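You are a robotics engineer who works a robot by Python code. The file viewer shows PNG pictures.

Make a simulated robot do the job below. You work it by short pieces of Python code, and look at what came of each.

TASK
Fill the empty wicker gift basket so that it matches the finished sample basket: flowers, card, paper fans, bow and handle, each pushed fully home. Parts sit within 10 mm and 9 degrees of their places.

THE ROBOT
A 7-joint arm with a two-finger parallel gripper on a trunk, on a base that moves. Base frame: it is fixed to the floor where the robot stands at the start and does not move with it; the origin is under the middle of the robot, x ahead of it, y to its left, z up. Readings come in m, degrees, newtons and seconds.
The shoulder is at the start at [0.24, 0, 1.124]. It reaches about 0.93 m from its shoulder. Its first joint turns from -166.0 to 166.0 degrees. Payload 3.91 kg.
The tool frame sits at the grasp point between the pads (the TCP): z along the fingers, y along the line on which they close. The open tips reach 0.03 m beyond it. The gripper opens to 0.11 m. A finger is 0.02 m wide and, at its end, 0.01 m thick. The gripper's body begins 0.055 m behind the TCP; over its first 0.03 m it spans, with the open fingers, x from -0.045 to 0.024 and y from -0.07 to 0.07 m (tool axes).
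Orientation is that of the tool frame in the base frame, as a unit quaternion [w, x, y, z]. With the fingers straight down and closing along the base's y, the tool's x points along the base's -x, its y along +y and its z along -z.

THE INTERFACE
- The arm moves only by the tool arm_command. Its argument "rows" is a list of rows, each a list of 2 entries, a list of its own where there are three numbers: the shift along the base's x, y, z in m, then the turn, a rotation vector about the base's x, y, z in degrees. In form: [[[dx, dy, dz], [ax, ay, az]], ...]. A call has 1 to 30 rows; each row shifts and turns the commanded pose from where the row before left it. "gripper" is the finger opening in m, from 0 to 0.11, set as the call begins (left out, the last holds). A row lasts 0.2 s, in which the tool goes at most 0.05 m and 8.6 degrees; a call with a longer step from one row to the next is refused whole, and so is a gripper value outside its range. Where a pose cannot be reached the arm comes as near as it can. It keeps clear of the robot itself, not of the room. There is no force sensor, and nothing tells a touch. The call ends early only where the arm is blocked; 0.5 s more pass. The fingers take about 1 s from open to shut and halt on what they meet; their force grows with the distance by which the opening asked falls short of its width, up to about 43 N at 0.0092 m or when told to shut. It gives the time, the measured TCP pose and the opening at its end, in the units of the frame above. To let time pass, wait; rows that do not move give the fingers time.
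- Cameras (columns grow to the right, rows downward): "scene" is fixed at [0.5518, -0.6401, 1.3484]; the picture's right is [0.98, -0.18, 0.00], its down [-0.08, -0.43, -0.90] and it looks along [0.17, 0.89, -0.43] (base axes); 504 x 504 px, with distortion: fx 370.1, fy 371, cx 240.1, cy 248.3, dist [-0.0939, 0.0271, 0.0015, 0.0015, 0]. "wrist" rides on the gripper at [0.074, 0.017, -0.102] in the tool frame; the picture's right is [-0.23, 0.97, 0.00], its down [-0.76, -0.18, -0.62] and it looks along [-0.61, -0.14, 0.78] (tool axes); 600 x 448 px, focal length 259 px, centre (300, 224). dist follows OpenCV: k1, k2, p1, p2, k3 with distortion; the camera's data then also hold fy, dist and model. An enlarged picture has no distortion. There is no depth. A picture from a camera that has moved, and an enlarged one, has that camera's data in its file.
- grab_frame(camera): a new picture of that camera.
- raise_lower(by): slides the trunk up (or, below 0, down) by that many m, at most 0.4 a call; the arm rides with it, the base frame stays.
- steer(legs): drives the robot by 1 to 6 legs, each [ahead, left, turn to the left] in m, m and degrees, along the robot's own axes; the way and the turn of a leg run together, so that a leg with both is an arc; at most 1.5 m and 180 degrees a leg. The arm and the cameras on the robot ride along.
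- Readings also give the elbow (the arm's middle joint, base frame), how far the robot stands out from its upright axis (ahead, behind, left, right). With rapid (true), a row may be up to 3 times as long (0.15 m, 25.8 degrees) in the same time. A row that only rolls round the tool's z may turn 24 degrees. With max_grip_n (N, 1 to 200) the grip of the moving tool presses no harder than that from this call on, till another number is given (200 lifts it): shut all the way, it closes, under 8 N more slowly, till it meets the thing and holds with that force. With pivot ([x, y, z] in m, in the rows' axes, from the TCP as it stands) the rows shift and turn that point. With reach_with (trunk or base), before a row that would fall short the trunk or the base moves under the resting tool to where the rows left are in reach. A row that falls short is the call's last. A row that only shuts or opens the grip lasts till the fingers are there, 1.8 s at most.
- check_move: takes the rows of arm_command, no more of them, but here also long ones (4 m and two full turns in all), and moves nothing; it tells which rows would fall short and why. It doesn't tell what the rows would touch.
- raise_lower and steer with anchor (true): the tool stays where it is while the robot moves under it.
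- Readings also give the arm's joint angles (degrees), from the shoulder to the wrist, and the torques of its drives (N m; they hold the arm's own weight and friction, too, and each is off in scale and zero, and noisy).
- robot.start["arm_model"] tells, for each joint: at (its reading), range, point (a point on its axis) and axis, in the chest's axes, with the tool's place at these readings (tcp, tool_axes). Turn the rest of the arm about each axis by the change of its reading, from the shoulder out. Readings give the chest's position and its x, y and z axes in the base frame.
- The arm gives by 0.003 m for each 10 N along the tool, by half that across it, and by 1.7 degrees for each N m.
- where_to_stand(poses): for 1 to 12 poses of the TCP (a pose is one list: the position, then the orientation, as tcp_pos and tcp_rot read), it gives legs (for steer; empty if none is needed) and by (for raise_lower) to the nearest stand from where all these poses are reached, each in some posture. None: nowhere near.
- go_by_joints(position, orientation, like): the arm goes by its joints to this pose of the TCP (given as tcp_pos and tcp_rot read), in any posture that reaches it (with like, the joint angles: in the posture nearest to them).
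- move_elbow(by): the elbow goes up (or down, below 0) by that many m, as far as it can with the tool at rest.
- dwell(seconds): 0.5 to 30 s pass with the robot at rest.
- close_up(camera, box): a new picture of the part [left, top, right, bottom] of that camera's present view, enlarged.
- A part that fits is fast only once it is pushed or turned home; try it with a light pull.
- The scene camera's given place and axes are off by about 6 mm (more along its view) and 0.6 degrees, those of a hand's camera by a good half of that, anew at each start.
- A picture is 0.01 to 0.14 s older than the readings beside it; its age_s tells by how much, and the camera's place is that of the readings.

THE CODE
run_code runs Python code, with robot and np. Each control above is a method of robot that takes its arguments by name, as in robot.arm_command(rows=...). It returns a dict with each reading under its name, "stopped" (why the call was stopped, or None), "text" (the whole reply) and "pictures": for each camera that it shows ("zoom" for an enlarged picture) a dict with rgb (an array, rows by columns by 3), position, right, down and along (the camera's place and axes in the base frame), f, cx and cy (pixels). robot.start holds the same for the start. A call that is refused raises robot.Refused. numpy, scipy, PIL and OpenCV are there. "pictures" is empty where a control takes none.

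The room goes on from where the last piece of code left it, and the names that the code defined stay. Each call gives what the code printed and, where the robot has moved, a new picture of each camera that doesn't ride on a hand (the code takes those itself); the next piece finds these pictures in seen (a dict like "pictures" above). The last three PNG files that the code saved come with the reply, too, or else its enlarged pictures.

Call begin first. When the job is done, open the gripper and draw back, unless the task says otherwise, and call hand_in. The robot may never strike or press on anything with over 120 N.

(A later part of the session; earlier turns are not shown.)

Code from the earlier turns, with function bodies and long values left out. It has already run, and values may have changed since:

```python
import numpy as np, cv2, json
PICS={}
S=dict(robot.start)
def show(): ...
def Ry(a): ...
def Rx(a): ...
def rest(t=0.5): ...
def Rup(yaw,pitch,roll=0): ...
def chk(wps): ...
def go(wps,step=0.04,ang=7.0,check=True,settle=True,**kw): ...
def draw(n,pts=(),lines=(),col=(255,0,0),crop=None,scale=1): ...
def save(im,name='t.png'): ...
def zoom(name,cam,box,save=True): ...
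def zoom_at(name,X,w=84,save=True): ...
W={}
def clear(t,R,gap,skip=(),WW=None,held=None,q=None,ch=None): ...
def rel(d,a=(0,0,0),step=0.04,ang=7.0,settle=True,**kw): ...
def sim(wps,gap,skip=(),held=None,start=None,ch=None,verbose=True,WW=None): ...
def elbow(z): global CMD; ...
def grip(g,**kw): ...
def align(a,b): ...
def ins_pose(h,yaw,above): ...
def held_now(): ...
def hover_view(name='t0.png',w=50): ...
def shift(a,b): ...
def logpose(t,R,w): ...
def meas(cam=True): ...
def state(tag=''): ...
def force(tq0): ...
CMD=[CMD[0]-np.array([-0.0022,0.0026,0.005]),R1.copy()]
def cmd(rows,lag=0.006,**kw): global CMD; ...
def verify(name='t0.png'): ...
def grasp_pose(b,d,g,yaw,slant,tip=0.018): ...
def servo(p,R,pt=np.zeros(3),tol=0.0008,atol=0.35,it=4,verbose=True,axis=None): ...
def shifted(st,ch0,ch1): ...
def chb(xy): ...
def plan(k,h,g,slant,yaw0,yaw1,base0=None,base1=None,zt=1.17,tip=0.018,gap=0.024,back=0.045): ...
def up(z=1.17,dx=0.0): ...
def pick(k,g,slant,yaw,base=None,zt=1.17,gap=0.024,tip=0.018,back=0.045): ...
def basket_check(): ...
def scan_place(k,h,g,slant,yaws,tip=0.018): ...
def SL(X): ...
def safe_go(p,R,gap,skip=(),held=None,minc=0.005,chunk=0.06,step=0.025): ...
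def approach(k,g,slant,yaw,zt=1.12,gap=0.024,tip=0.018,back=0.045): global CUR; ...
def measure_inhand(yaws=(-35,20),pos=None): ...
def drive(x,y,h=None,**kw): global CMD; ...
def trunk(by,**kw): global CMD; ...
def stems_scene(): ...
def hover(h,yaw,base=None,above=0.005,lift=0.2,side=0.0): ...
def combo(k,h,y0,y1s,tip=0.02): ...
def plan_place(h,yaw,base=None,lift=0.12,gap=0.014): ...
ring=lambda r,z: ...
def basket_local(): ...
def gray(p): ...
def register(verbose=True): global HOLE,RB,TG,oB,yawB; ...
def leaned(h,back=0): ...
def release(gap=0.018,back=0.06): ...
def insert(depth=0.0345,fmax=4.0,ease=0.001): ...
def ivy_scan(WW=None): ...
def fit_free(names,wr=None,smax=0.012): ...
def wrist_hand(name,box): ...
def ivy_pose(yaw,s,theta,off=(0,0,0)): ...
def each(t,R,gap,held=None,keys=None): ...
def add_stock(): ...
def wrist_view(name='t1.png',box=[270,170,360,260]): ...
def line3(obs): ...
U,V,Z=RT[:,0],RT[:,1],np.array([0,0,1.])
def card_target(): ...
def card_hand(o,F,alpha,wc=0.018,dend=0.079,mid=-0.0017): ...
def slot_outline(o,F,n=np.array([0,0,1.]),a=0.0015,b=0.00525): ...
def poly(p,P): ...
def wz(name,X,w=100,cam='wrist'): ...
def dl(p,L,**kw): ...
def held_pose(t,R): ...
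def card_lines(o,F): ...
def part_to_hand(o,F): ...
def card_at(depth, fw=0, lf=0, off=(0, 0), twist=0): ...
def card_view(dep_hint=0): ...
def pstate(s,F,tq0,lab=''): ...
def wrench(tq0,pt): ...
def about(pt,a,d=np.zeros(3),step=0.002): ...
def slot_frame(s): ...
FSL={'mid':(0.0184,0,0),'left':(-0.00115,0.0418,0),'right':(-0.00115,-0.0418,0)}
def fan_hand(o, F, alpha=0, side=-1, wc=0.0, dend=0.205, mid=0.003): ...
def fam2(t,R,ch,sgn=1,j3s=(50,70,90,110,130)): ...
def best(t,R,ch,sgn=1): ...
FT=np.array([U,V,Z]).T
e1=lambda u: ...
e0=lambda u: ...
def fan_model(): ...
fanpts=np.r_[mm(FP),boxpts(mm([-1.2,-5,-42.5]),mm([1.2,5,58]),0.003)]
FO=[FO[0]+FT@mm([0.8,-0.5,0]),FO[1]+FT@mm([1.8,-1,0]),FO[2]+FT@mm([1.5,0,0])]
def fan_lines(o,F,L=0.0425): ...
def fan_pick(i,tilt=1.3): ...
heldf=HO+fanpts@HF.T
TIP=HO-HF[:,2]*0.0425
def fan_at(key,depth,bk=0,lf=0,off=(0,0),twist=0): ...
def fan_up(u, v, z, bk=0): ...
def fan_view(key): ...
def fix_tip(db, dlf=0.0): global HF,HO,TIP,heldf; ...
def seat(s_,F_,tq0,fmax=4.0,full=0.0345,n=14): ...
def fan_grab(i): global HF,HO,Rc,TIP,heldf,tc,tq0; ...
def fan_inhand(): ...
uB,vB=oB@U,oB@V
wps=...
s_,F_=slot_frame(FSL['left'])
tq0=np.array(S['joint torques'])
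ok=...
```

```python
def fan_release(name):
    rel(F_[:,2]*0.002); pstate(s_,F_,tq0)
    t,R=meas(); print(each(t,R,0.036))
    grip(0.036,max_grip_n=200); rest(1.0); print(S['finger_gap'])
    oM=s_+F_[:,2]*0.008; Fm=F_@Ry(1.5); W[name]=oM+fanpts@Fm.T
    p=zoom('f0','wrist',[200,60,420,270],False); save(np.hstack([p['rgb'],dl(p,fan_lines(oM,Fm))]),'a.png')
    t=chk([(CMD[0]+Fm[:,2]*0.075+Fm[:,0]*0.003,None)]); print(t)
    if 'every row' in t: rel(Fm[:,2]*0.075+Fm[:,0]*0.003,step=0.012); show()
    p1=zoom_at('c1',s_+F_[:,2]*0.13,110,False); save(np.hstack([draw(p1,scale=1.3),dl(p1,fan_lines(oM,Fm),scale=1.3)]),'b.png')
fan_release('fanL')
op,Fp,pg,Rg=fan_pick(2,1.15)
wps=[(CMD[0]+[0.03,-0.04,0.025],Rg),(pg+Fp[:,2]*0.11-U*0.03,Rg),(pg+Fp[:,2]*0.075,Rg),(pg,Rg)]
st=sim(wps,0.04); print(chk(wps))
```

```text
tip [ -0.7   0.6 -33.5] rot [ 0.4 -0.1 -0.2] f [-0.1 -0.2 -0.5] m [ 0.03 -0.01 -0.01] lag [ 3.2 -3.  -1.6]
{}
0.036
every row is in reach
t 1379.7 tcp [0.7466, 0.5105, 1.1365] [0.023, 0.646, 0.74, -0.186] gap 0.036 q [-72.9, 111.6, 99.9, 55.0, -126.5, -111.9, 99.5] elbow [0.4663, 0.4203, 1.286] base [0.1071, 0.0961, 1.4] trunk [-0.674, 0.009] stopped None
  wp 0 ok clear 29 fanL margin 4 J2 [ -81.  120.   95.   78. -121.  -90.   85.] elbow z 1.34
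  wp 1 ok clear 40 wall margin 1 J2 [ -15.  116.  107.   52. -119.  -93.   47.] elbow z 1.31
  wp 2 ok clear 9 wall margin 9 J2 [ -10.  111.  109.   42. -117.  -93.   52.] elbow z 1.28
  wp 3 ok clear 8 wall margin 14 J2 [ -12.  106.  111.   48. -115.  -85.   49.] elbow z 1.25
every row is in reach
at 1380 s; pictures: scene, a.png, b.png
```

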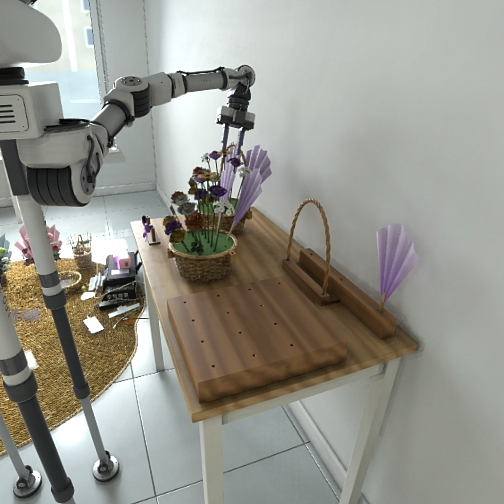

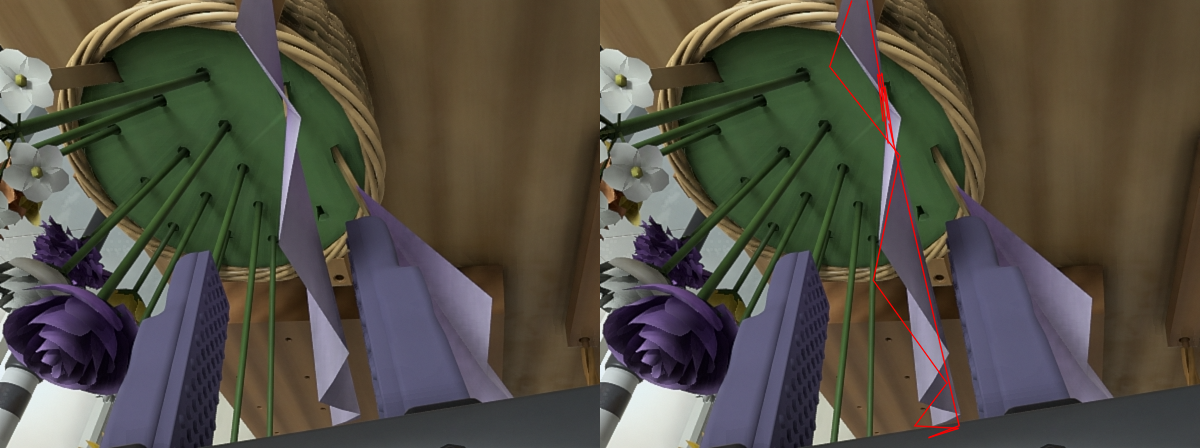

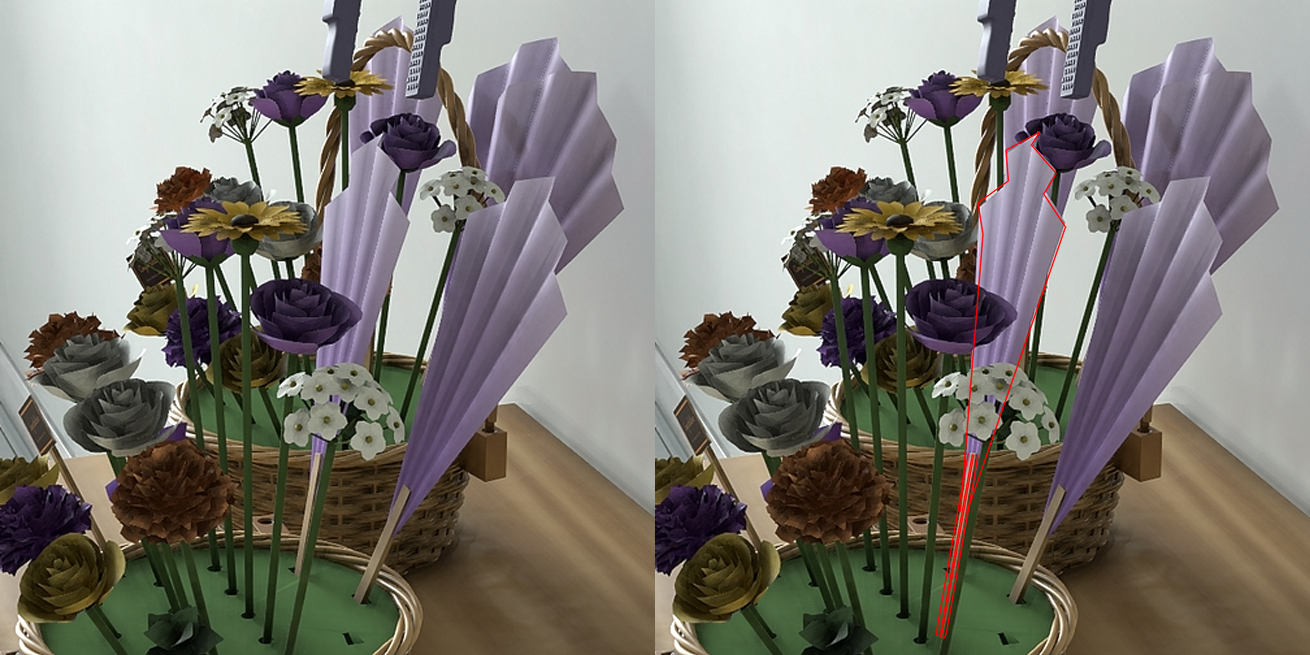

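```python
W['fanL']=s_+F_[:,2]*0.008+fanpts@(F_@Ry(1.5)@Rx(-1.5)).T
grip(0.04)
safe_go(*wps[0],0.04,minc=0.015,step=0.03)
safe_go(*wps[1],0.04,minc=0.015,step=0.04)
safe_go(*wps[2],0.04,minc=0.006,step=0.015); servo(*wps[2]); rest(0.5); t,R=meas(); show()
p=wz('f0',FO[2]+Z*0.15,240); save(np.hstack([p['rgb'],dl(p,fan_lines(FO[2],FT))]),'a.png')
p1=zoom_at('c1',FO[2]+Z*0.2,140,False); save(np.hstack([draw(p1,scale=1.3),dl(p1,fan_lines(FO[2],FT),scale=1.3)]),'b.png')
```

```text
least clearance 30 fanL
  least clearance 40 wall
  least clearance 9 wall
  servo 2 [-0.2  0.7  0.3] [-0.03 -0.25  0.06]
t 1394.9 tcp [1.0174, -0.0008, 1.1092] [0.004, 0.641, 0.768, 0.006] gap 0.0404 q [-10.6, 106.1, 95.7, 41.2, -104.2, -97.7, 50.4] elbow [0.6887, 0.1416, 1.253] base [0.1071, 0.0961, 1.4] trunk [-0.674, 0.009] stopped None
at 1395 s; pictures: scene, a.png, b.png
```

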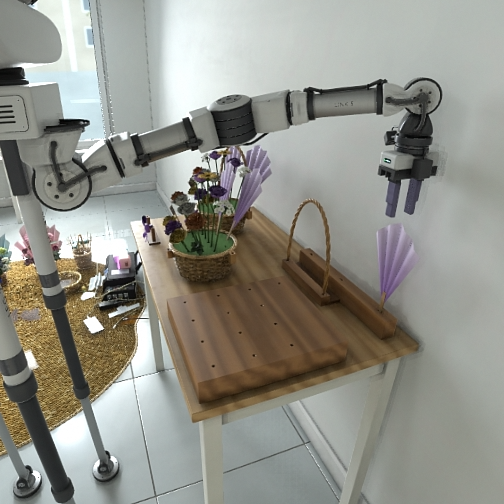

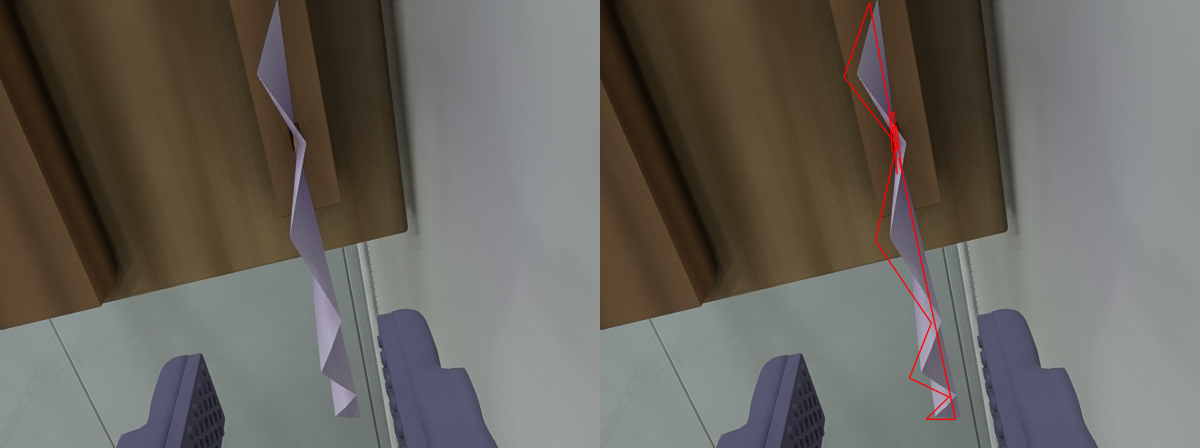

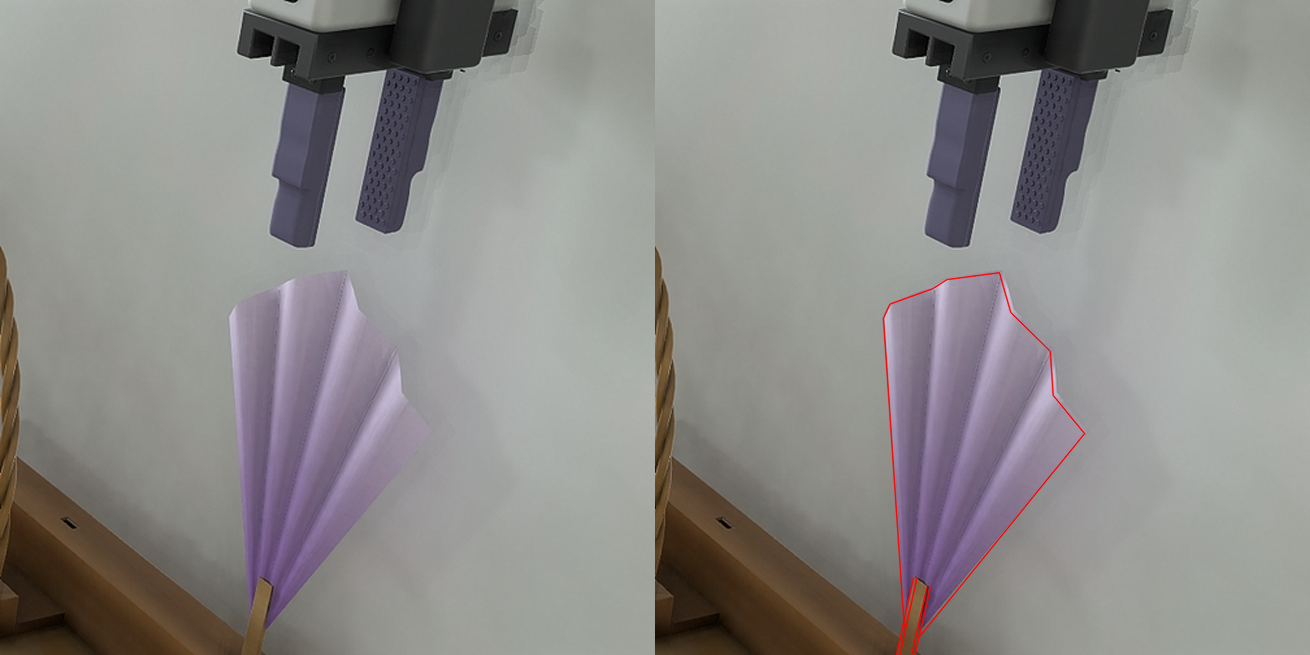

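```python
fan_grab(2)
```

```text
[-0.5 -0.8 50.6] [ 0.1 -0.1  0.2 -0.   0.   0. ]
[-1.4 -0.9 24.9] [ 0.1 -0.3  0.1  0.   0.   0. ]
[-1.7 -1.1  0.1] [-0.  -0.   0.2 -0.  -0.   0. ]
  servo 1 [ 0.2 -0.3  0.3] [-0.03 -0.31  0.06]
0.018 0.0183 [ 0.3  -0.13 -0.05  0.01  0.   -0.01]
0.012 0.0122 [ 0.39  0.14 -0.03 -0.03  0.02  0.  ]
0.0082 [ 0.37  0.25 -0.06 -0.03  0.02 -0.03]
0.0082 [ 0.39  0.09  0.02  0.    0.04 -0.05] [0.2 0.4 9.8]
at 1409 s; pictures: scene, a.png, b.png
```

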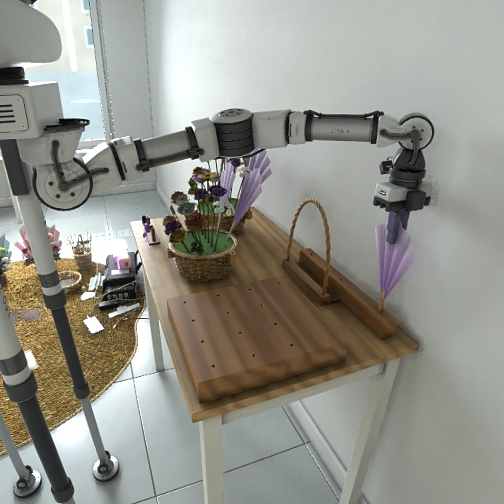

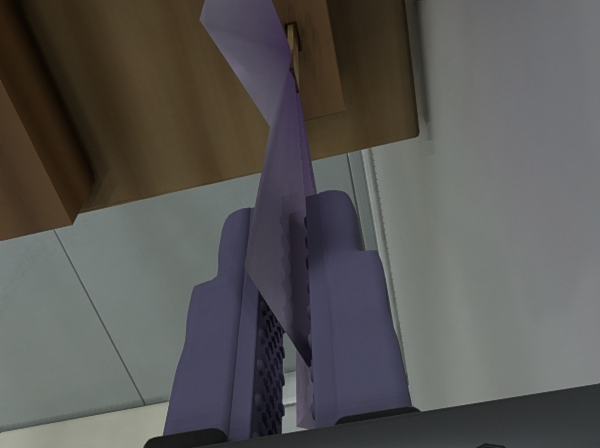

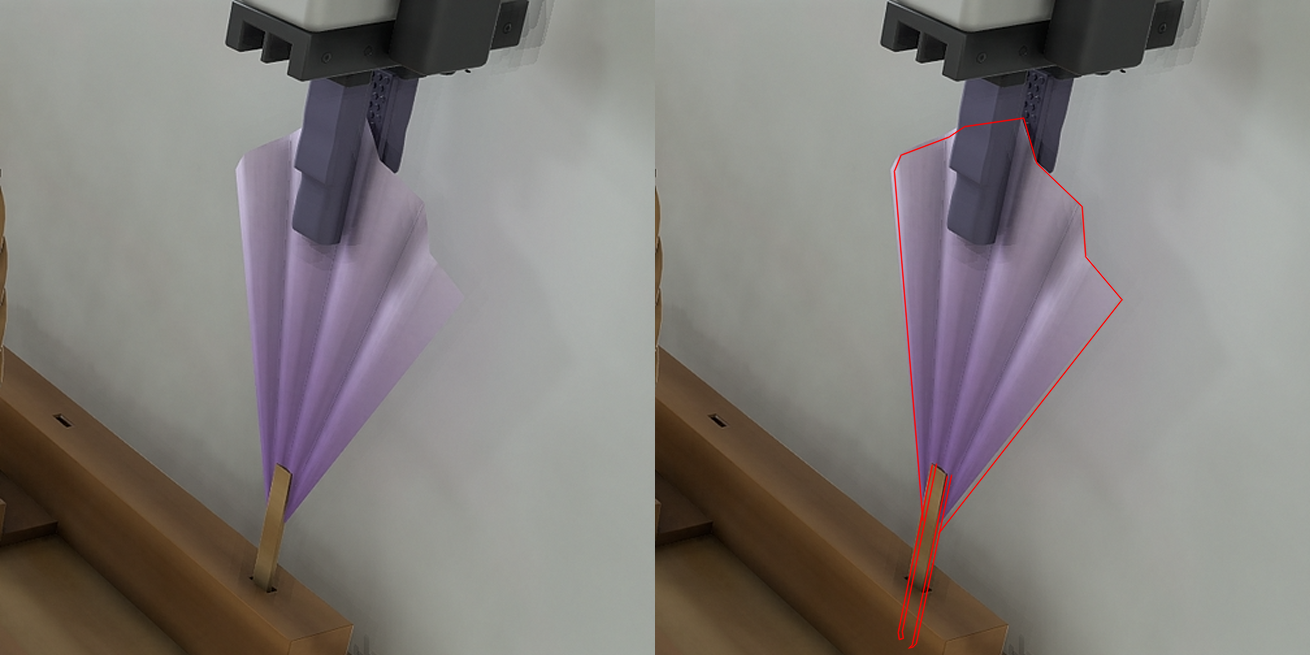

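```python
rel(Fp[:,2]*0.055,step=0.01); print(S['finger_gap'],wrench(tq0,np.zeros(3)).round(2))
del W['fan2']
safe_go(*fan_up(0.975,-0.1837,0.895),0.008,held=heldf,minc=0.005,step=0.015)
safe_go(*fan_up(0.87,-0.14,0.90,0),0.008,held=heldf,minc=0.010,step=0.025); rest(0.5)
fan_inhand()
wps=[fan_up(uB+0.006,0.08,0.90,14),fan_at('right',-0.032),fan_at('right',0),fan_at('right',0.0345)]
st=sim(wps,0.008,held=heldf); print(chk(wps))
```

```text
0.0082 [ 0.43  0.52 -0.6  -0.06  0.03  0.01]
  least clearance 13 wall
  least clearance 46 wall
  wp 0 ok clear 46 T4/held margin 8 J6 [ -63.  110.   82.   94. -120. -107.   46.] elbow z 1.28
  wp 1 ok clear 19 basket/held margin 3 J6 [ -62.  114.   89.   93. -111. -112.   48.] elbow z 1.30
  wp 2 ok clear 1 basket/held margin 4 J6 [ -64.  112.   90.   97. -109. -110.   47.] elbow z 1.29
  wp 3 ok clear 1 basket/held margin 6 J6 [ -66.  109.   92.  100. -107. -107.   46.] elbow z 1.28
every row is in reach
at 1416 s; pictures: scene, b.png, a.png
```

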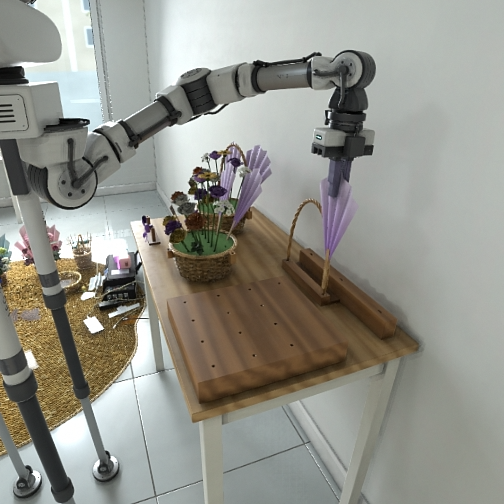

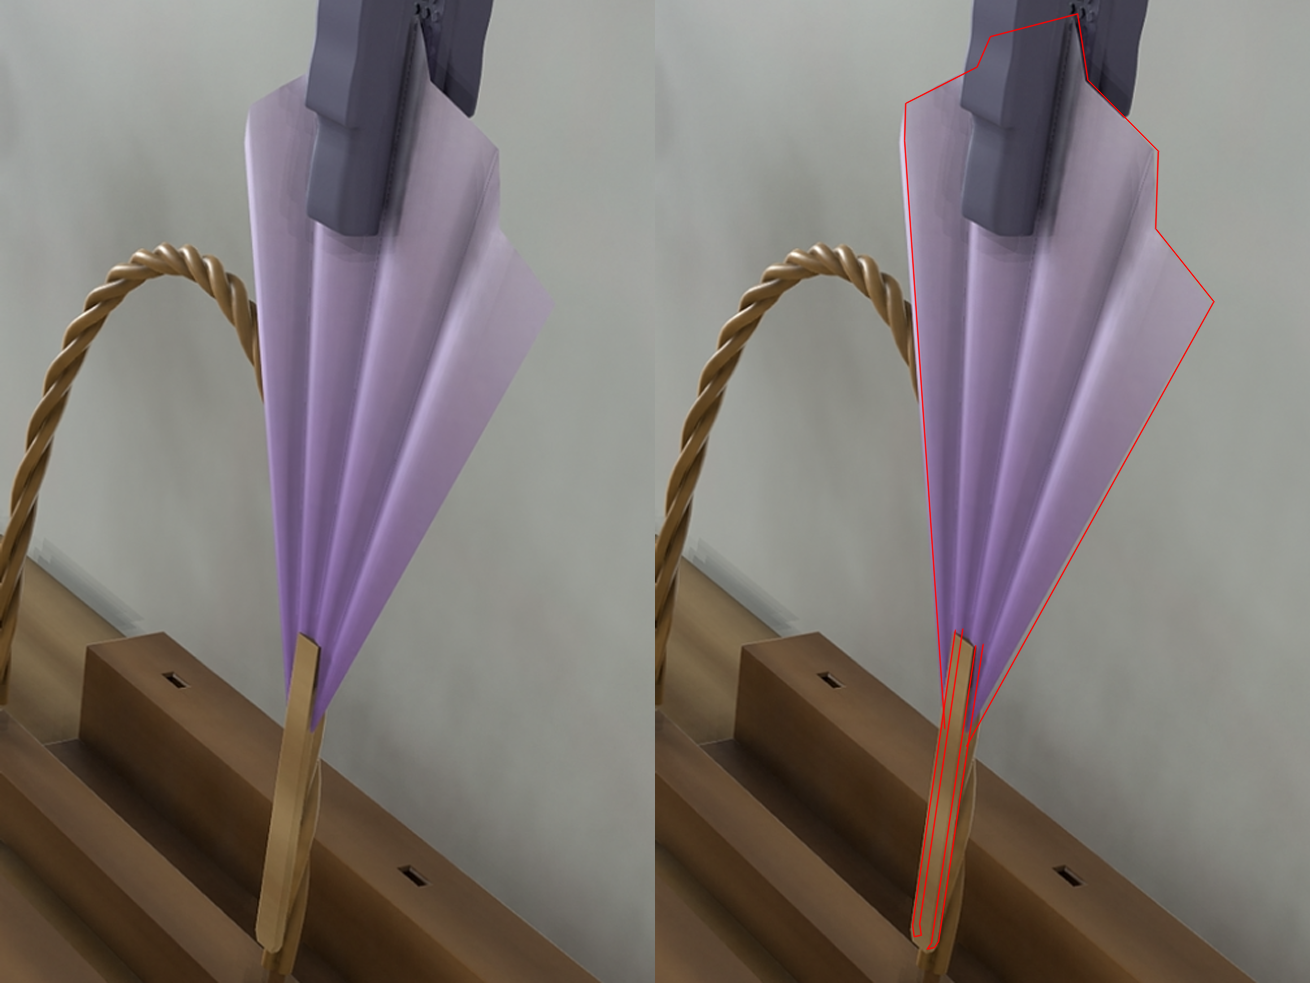

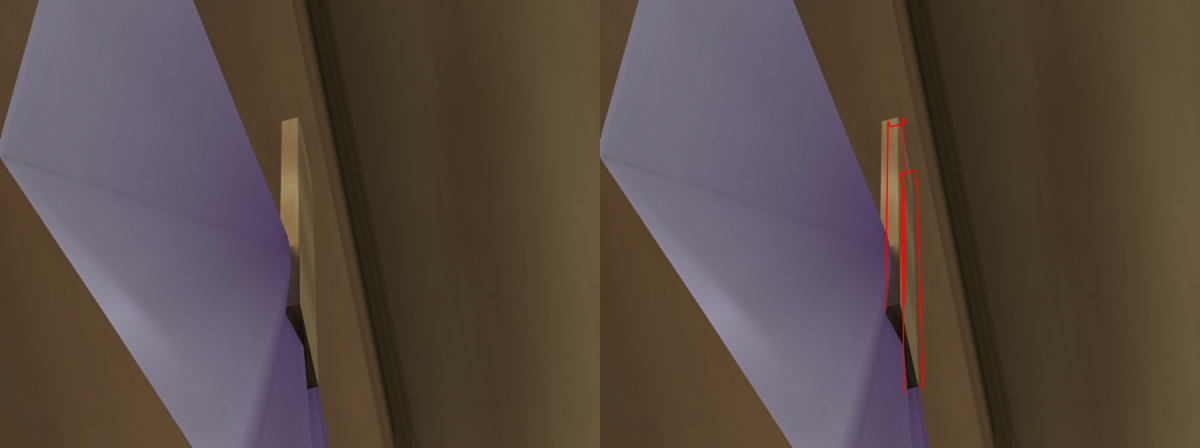

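```python
fix_tip(-0.0008)
safe_go(*fan_up(uB+0.006,0.08,0.90,14),0.008,held=heldf,minc=0.012,step=0.025)
elbow(S['elbow'][2]+0.025)
safe_go(*fan_at('right',-0.034),0.008,held=heldf,minc=0.012,step=0.015); show()
if S['joint angles'][5]<-111: elbow(S['elbow'][2]+0.02)
go([fan_at('right',-0.015)],step=0.008); servo(*fan_at('right',-0.015),pt=TIP,tol=0.001); rest(0.5); show(); fan_view('right');
```

```text
tip moved [-0.8 -0.  -0. ]
  least clearance 46 T4/held
t 1422.0 tcp [0.7832, 0.2294, 1.1419] [-0.084, 0.636, 0.761, -0.095] gap 0.0082 q [-64.5, 115.3, 86.1, 94.2, -124.7, -103.1, 49.0] elbow [0.5061, 0.3877, 1.3129] base [0.1071, 0.0961, 1.4] trunk [-0.674, 0.009] stopped None
  least clearance 22 basket/held
t 1423.7 tcp [0.7818, 0.2781, 1.1328] [-0.197, 0.614, 0.765, -0.01] gap 0.0082 q [-62.4, 119.6, 93.7, 93.5, -116.0, -107.6, 50.5] elbow [0.5129, 0.3699, 1.3334] base [0.1071, 0.0961, 1.4] trunk [-0.674, 0.009] stopped None
  servo 1 [ 0.6 -0.  -0.4] [-0.09  0.06 -0.03]
t 1426.6 tcp [0.7775, 0.2812, 1.1133] [-0.193, 0.613, 0.766, -0.009] gap 0.0082 q [-63.5, 118.0, 94.1, 95.9, -114.6, -105.7, 49.3] elbow [0.5097, 0.3745, 1.3246] base [0.1071, 0.0961, 1.4] trunk [-0.674, 0.009] stopped None
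tip in slot frame [-0.7  0.3 15.2] rot [ 0.06 -0.06  0.07]
at 1427 s; pictures: scene, a.png, b.png
```

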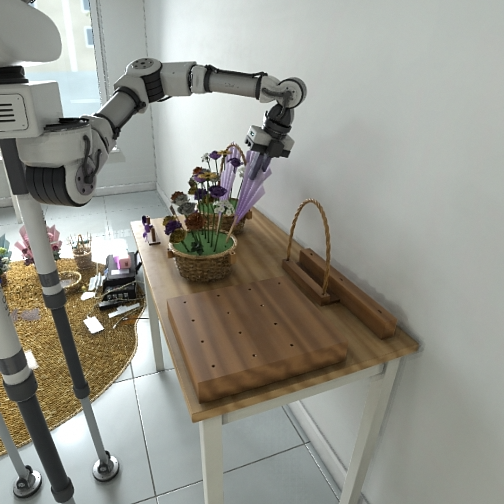

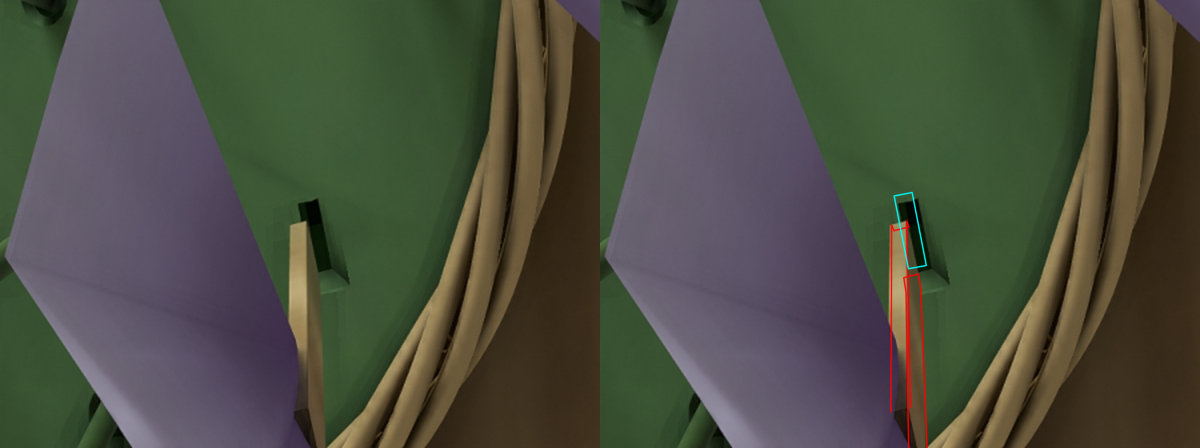

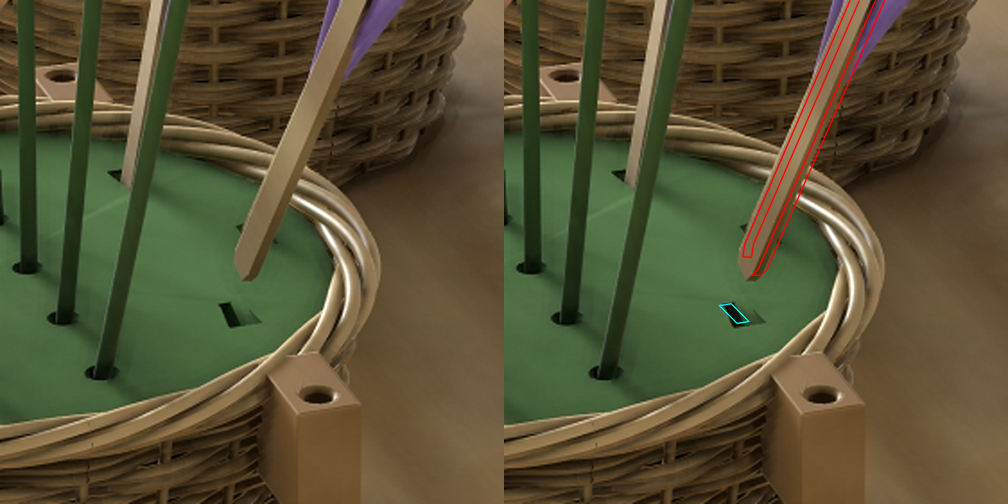

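```python
s_,F_=slot_frame(FSL['right'])
rel(-F_[:,2]*0.011-F_[:,1]*0.0018+F_[:,0]*0.0018,step=0.004); rest(0.5); tq0=np.array(S['joint torques']); x,f=pstate(s_,F_,tq0); fan_view('right');
```

```text
tip [ 2.6 -1.1  4.1] rot [ 0.  -0.1  0.1] f [0. 0. 0.] m [0. 0. 0.] lag [ 2.5 -4.8 -1.8]
tip in slot frame [ 2.6 -1.1  4.1] rot [ 0.04 -0.09  0.06]
at 1429 s; pictures: scene, a.png, b.png
```

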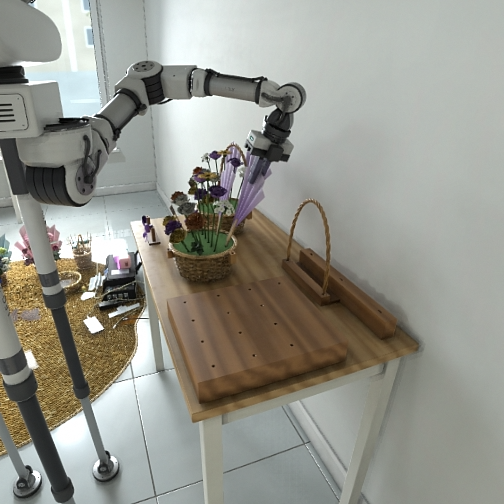

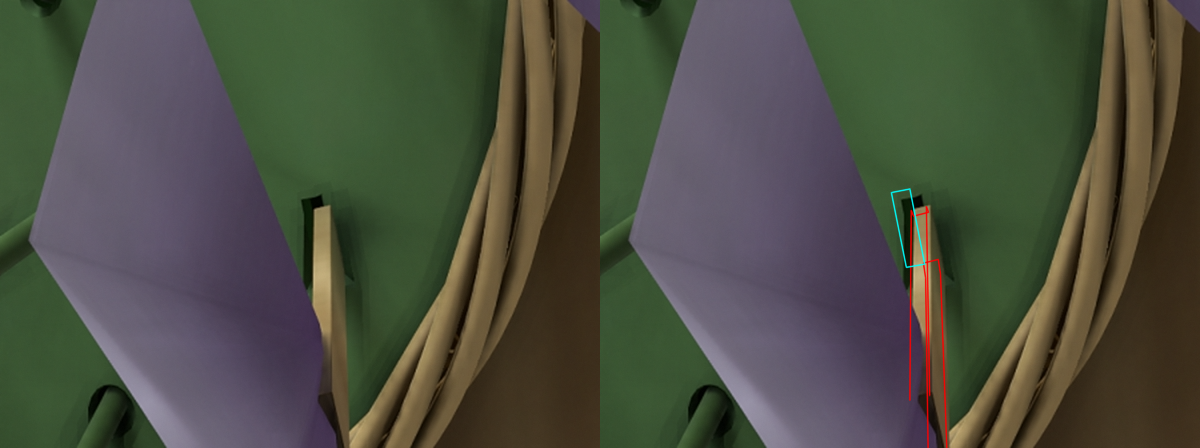

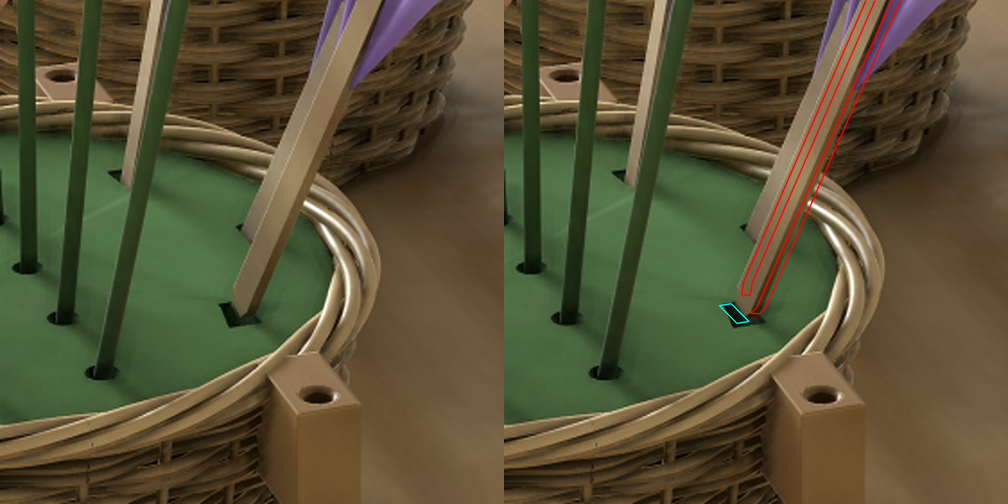

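```python
rel(-F_[:,0]*0.0014-F_[:,1]*0.0005-F_[:,2]*0.002,step=0.002); x,f=pstate(s_,F_,tq0); ok=True
for i in range(4):
    rel(-F_[:,2]*0.0035,step=0.002); x,f=pstate(s_,F_,tq0,i)
    if np.linalg.norm(f)>2.5: ok=False; break
if ok: seat(s_,F_,tq0,fmax=3.5)
fan_view('right');
```

```text
tip [ 0.7 -2.3  2. ] rot [ 0.1 -0.1  0.1] f [-0.1  0.  -0.1] m [ 0.04 -0.   -0.01] lag [ 3.1 -4.1 -1.7]
0 tip [-0.5 -2.1 -1.8] rot [ 0.1  0.  -0.1] f [-0.2 -0.9  0.3] m [ 0.03 -0.01  0.01] lag [ 4.3 -4.3 -1.4]
1 tip [ 0.1 -2.1 -5.3] rot [ 0.1  0.  -0.1] f [ 0.  -0.9 -0.6] m [ 0.03  0.   -0.01] lag [ 3.6 -4.3 -1.4]
2 tip [-0.  -1.6 -8.5] rot [ 0.1  0.  -0. ] f [-0.  -0.7 -0.5] m [ 0.01  0.02 -0.  ] lag [ 3.7 -4.8 -1.7]
3 tip [ -0.1  -1.9 -12.3] rot [ 0.1  0.1 -0.1] f [-0.1 -0.9 -0.6] m [ 0.06 -0.01 -0.02] lag [ 3.8 -4.5 -1.3]
 tip [ -0.1  -1.9 -12.3] rot [ 0.1  0.1 -0.1] f [-0.1 -0.9 -0.6] m [ 0.06 -0.01 -0.02] lag [ 3.8 -4.5 -1.3]
0 tip [ -0.   -1.8 -16.1] rot [ 0.1  0.  -0.1] f [-0.1 -1.  -0.4] m [ 0.05 -0.02 -0.  ] lag [ 3.7 -4.6 -2.5]
1 tip [ -0.2  -1.2 -22.6] rot [-0.   0.1 -0.1] f [-0.1 -0.5 -0.2] m [ 0.05 -0.01 -0.01] lag [ 4.  -5.2 -1. ]
2 tip [ -0.2  -1.  -27.3] rot [ 0.1  0.1 -0.1] f [-0.1 -0.8 -0.3] m [ 0.06 -0.01 -0.01] lag [ 3.9 -5.4 -1.4]
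3 tip [  0.7  -1.2 -31.5] rot [-0.1  0.  -0. ] f [-0.1 -0.5 -1.2] m [ 0.05 -0.03 -0.01] lag [ 3.1 -5.2 -2.1]
4 tip [  0.2  -1.1 -32. ] rot [-0.   0.  -0.1] f [-0.1 -0.6 -4.8] m [ 0.05 -0.02 -0.01] lag [ 3.5 -5.3 -3.2]
tip in slot frame [  0.2  -1.1 -32. ] rot [-0.    0.02 -0.08]
at 1441 s; pictures: scene, a.png, b.png
```

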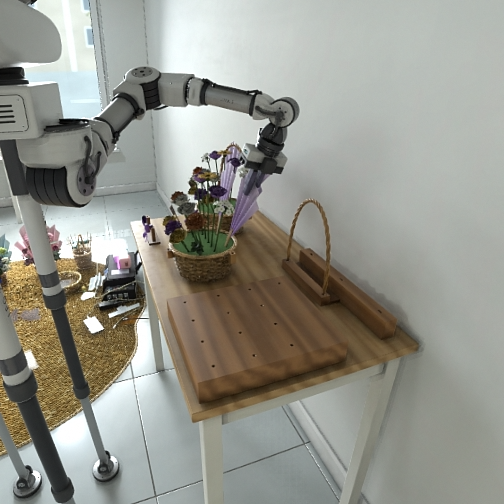

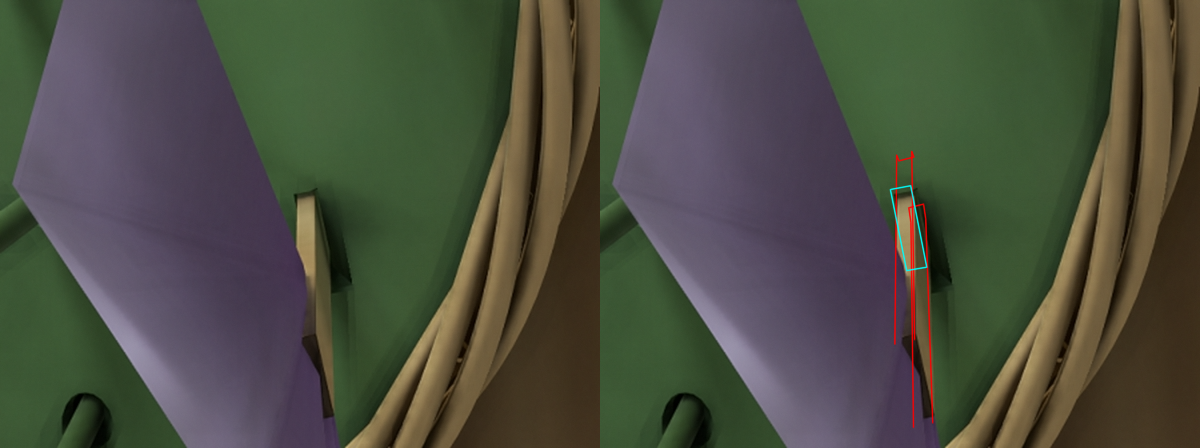

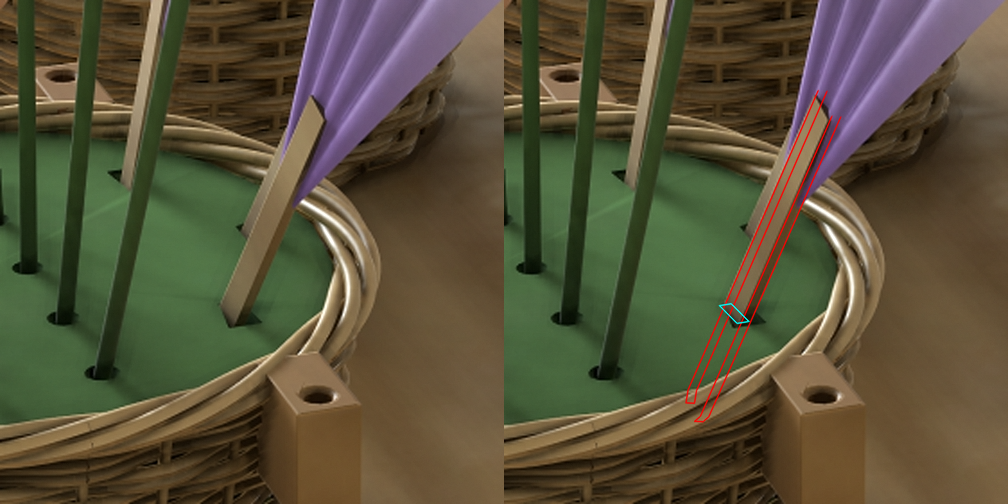

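```python
rel(-F_[:,2]*0.0012); x,f=pstate(s_,F_,tq0)
rel(F_[:,2]*0.006); x,f=pstate(s_,F_,tq0)
seat(s_,F_,tq0,fmax=5.0)
fan_view('right');
```

```text
tip [  0.5  -1.  -31.8] rot [-0.  -0.  -0.1] f [ 0.1 -0.5 -7.6] m [ 0.05 -0.03 -0.01] lag [ 3.2 -5.5 -4.6]
 tip [  0.3  -0.9 -28.7] rot [-0.1  0.   0. ] f [-0.  -0.4 -0.7] m [ 0.09 -0.01 -0.02] lag [ 3.5 -5.5 -1.7]
 tip [  0.3  -0.9 -28.7] rot [-0.1  0.   0. ] f [-0.  -0.4 -0.7] m [ 0.09 -0.01 -0.02] lag [ 3.5 -5.5 -1.7]
0 tip [ -0.1  -1.4 -30.7] rot [-0.2 -0.  -0.1] f [-0.3 -0.2 -0.5] m [ 0.04  0.   -0.01] lag [ 3.9 -5.  -1.2]
1 tip [ -0.   -1.8 -31.3] rot [-0.2  0.1 -0.1] f [-0.1 -0.4 -0.6] m [ 0.06 -0.03 -0.02] lag [ 3.7 -4.7 -2.1]
2 tip [ -0.2  -1.1 -31.5] rot [-0.1 -0.1 -0.1] f [-0.3 -0.3 -3.4] m [ 0.03 -0.01 -0.  ] lag [ 3.9 -5.3 -3.4]
3 tip [ -0.3  -1.2 -32.2] rot [-0.1 -0.1 -0.1] f [-0.4 -0.6 -4.8] m [ 0.06 -0.03 -0.02] lag [ 4.  -5.2 -4.2]
4 tip [ -0.1  -1.  -31.7] rot [-0.  -0.1 -0. ] f [-0.1 -0.7 -9.6] m [ 0.06 -0.03 -0.02] lag [ 3.8 -5.4 -6.2]
tip in slot frame [ -0.1  -1.  -31.7] rot [-0.02 -0.08 -0.04]
at 1448 s; pictures: scene, a.png, b.png
```

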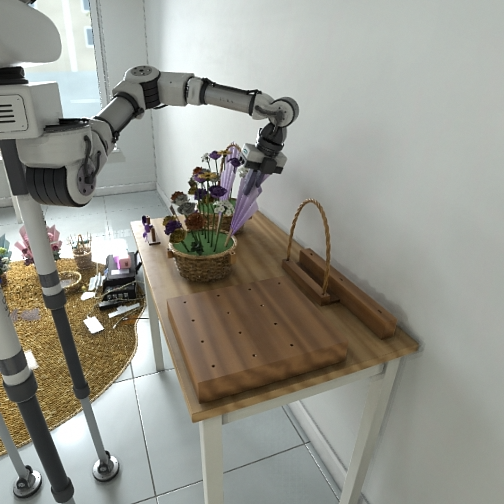

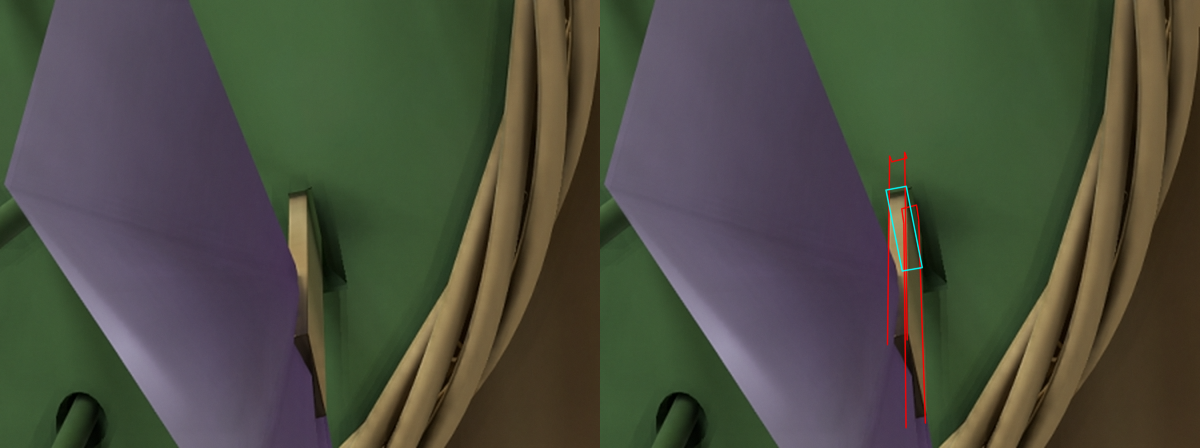

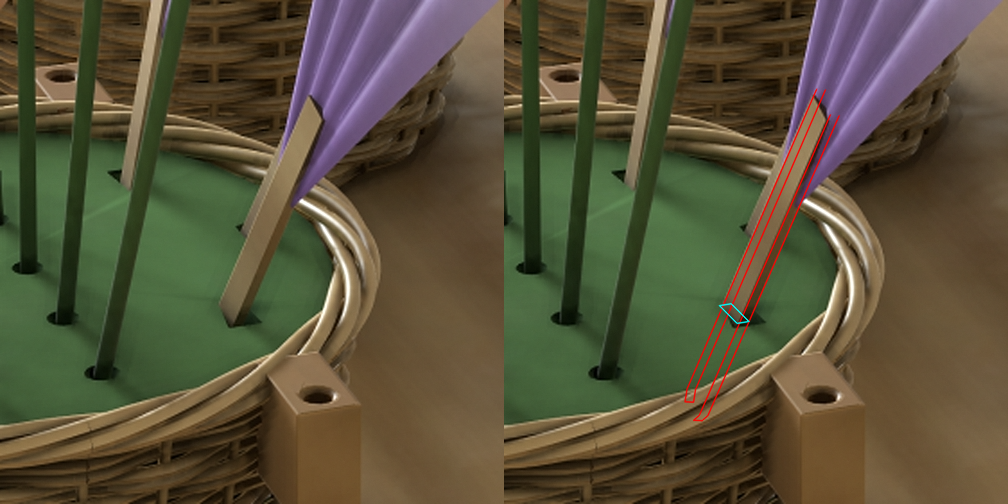

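```python
rel(F_[:,2]*0.0015)
fan_release('fanR'); W['fanR']=s_+F_[:,2]*0.008+fanpts@(F_@Ry(1.5)@Rx(1.5)).T
```

```text
tip [ -0.7  -1.  -32.2] rot [-0.1  0.  -0. ] f [-0.3 -0.6 -0.6] m [ 0.08 -0.03 -0.01] lag [ 4.4 -5.4 -2.2]
{}
0.036
every row is in reach
t 1454.9 tcp [0.7906, 0.2737, 1.1351] [-0.193, 0.614, 0.765, -0.01] gap 0.036 q [-60.8, 119.5, 93.9, 91.5, -116.0, -107.8, 50.9] elbow [0.5218, 0.3662, 1.3321] base [0.1071, 0.0961, 1.4] trunk [-0.674, 0.009] stopped None
at 1455 s; pictures: scene, a.png, b.png
```

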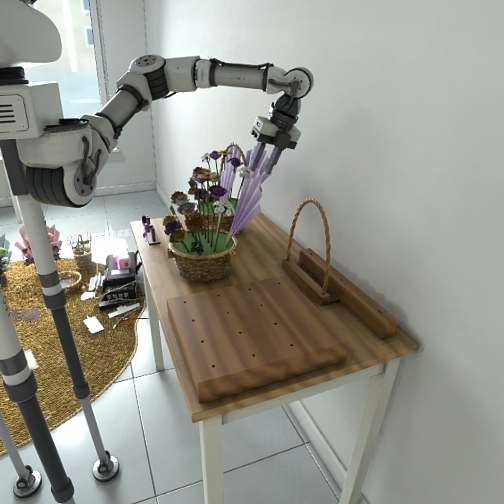

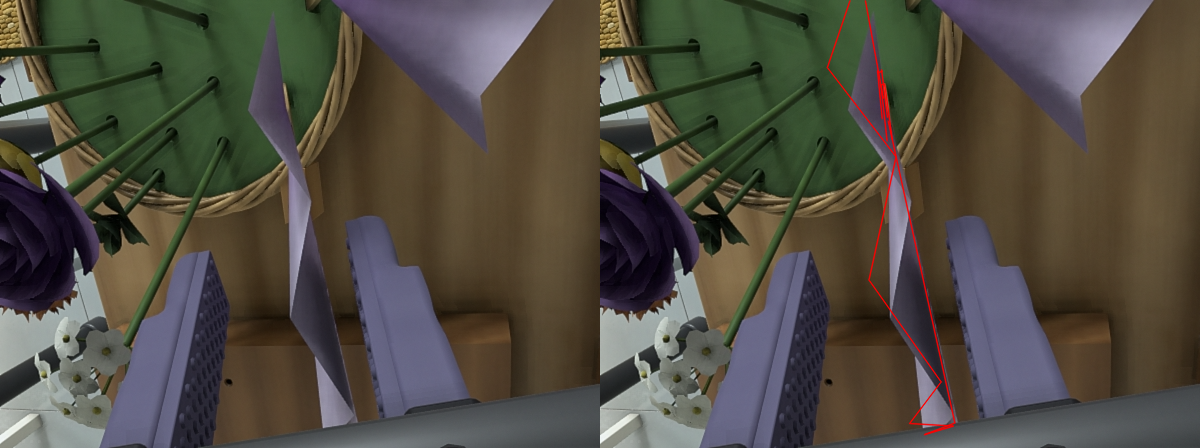

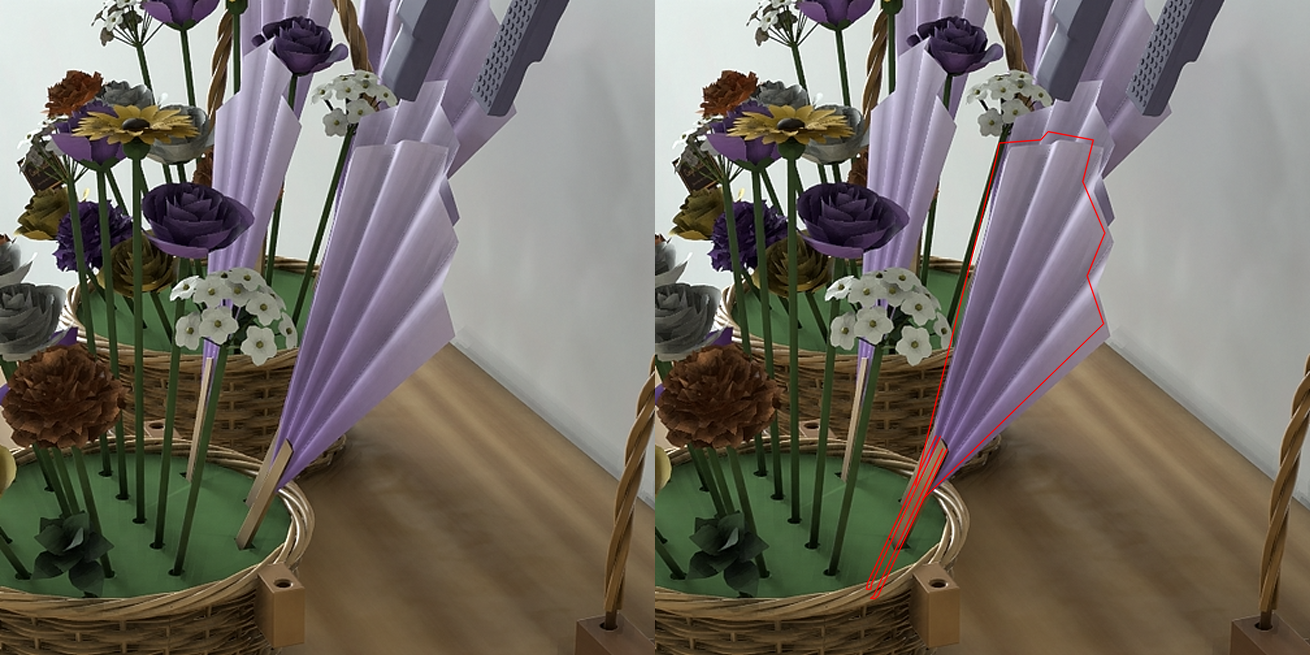

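```python
w1=(CMD[0]+[0.0,-0.04,0.04],Rup(100,90)); w2=([0.72,0.15,1.19],Rup(60,60))
st=sim([w1,w2],0.036)
for f in np.linspace(0,1,6):
    d=np.array([-0.3,0.24,0])*f; ch=chb((0.107+d[0],0.096+d[1])); print(clear(st[0]+d,st[1],0.036,q=st[2],ch=ch))
safe_go(*w1,0.036,minc=0.012,step=0.03); safe_go(*w2,0.036,minc=0.03,step=0.04); show()
drive(-0.19,0.33)
for n in ['D0','D2']: save(PICS[n]['rgb'],n+'_.png')
```

```text
wp 0 ok clear 31 fanR margin 5 J2 [ -70.  118.   80.  100. -119.  -94.   49.] elbow z 1.33
  wp 1 ok clear 50 None margin 0 J2 [ -68.  124.   68.  126. -104. -101.   60.] elbow z 1.37
(0.05, None)
(0.05, None)
(0.05, None)
(0.05, None)
(0.05, None)
(0.05, None)
  least clearance 34 fanR
  least clearance 50 None
t 1459.6 tcp [0.7164, 0.1524, 1.1931] [-0.132, 0.835, 0.484, 0.223] gap 0.036 q [-66.1, 118.8, 65.5, 125.9, -101.8, -107.7, 59.1] elbow [0.4873, 0.3756, 1.3482] base [0.1071, 0.0961, 1.4] trunk [-0.674, 0.009] stopped None
t 1463.3 tcp [0.4219, 0.3824, 1.194] [-0.132, 0.836, 0.483, 0.223] gap 0.036 q [-66.1, 118.8, 65.5, 125.9, -101.8, -107.7, 59.1] elbow [0.1948, 0.6052, 1.3449] base [-0.1938, 0.3283, 1.2] trunk [-0.674, 0.008] stopped None
at 1463 s; pictures: scene, D0_.png, D2_.png
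```

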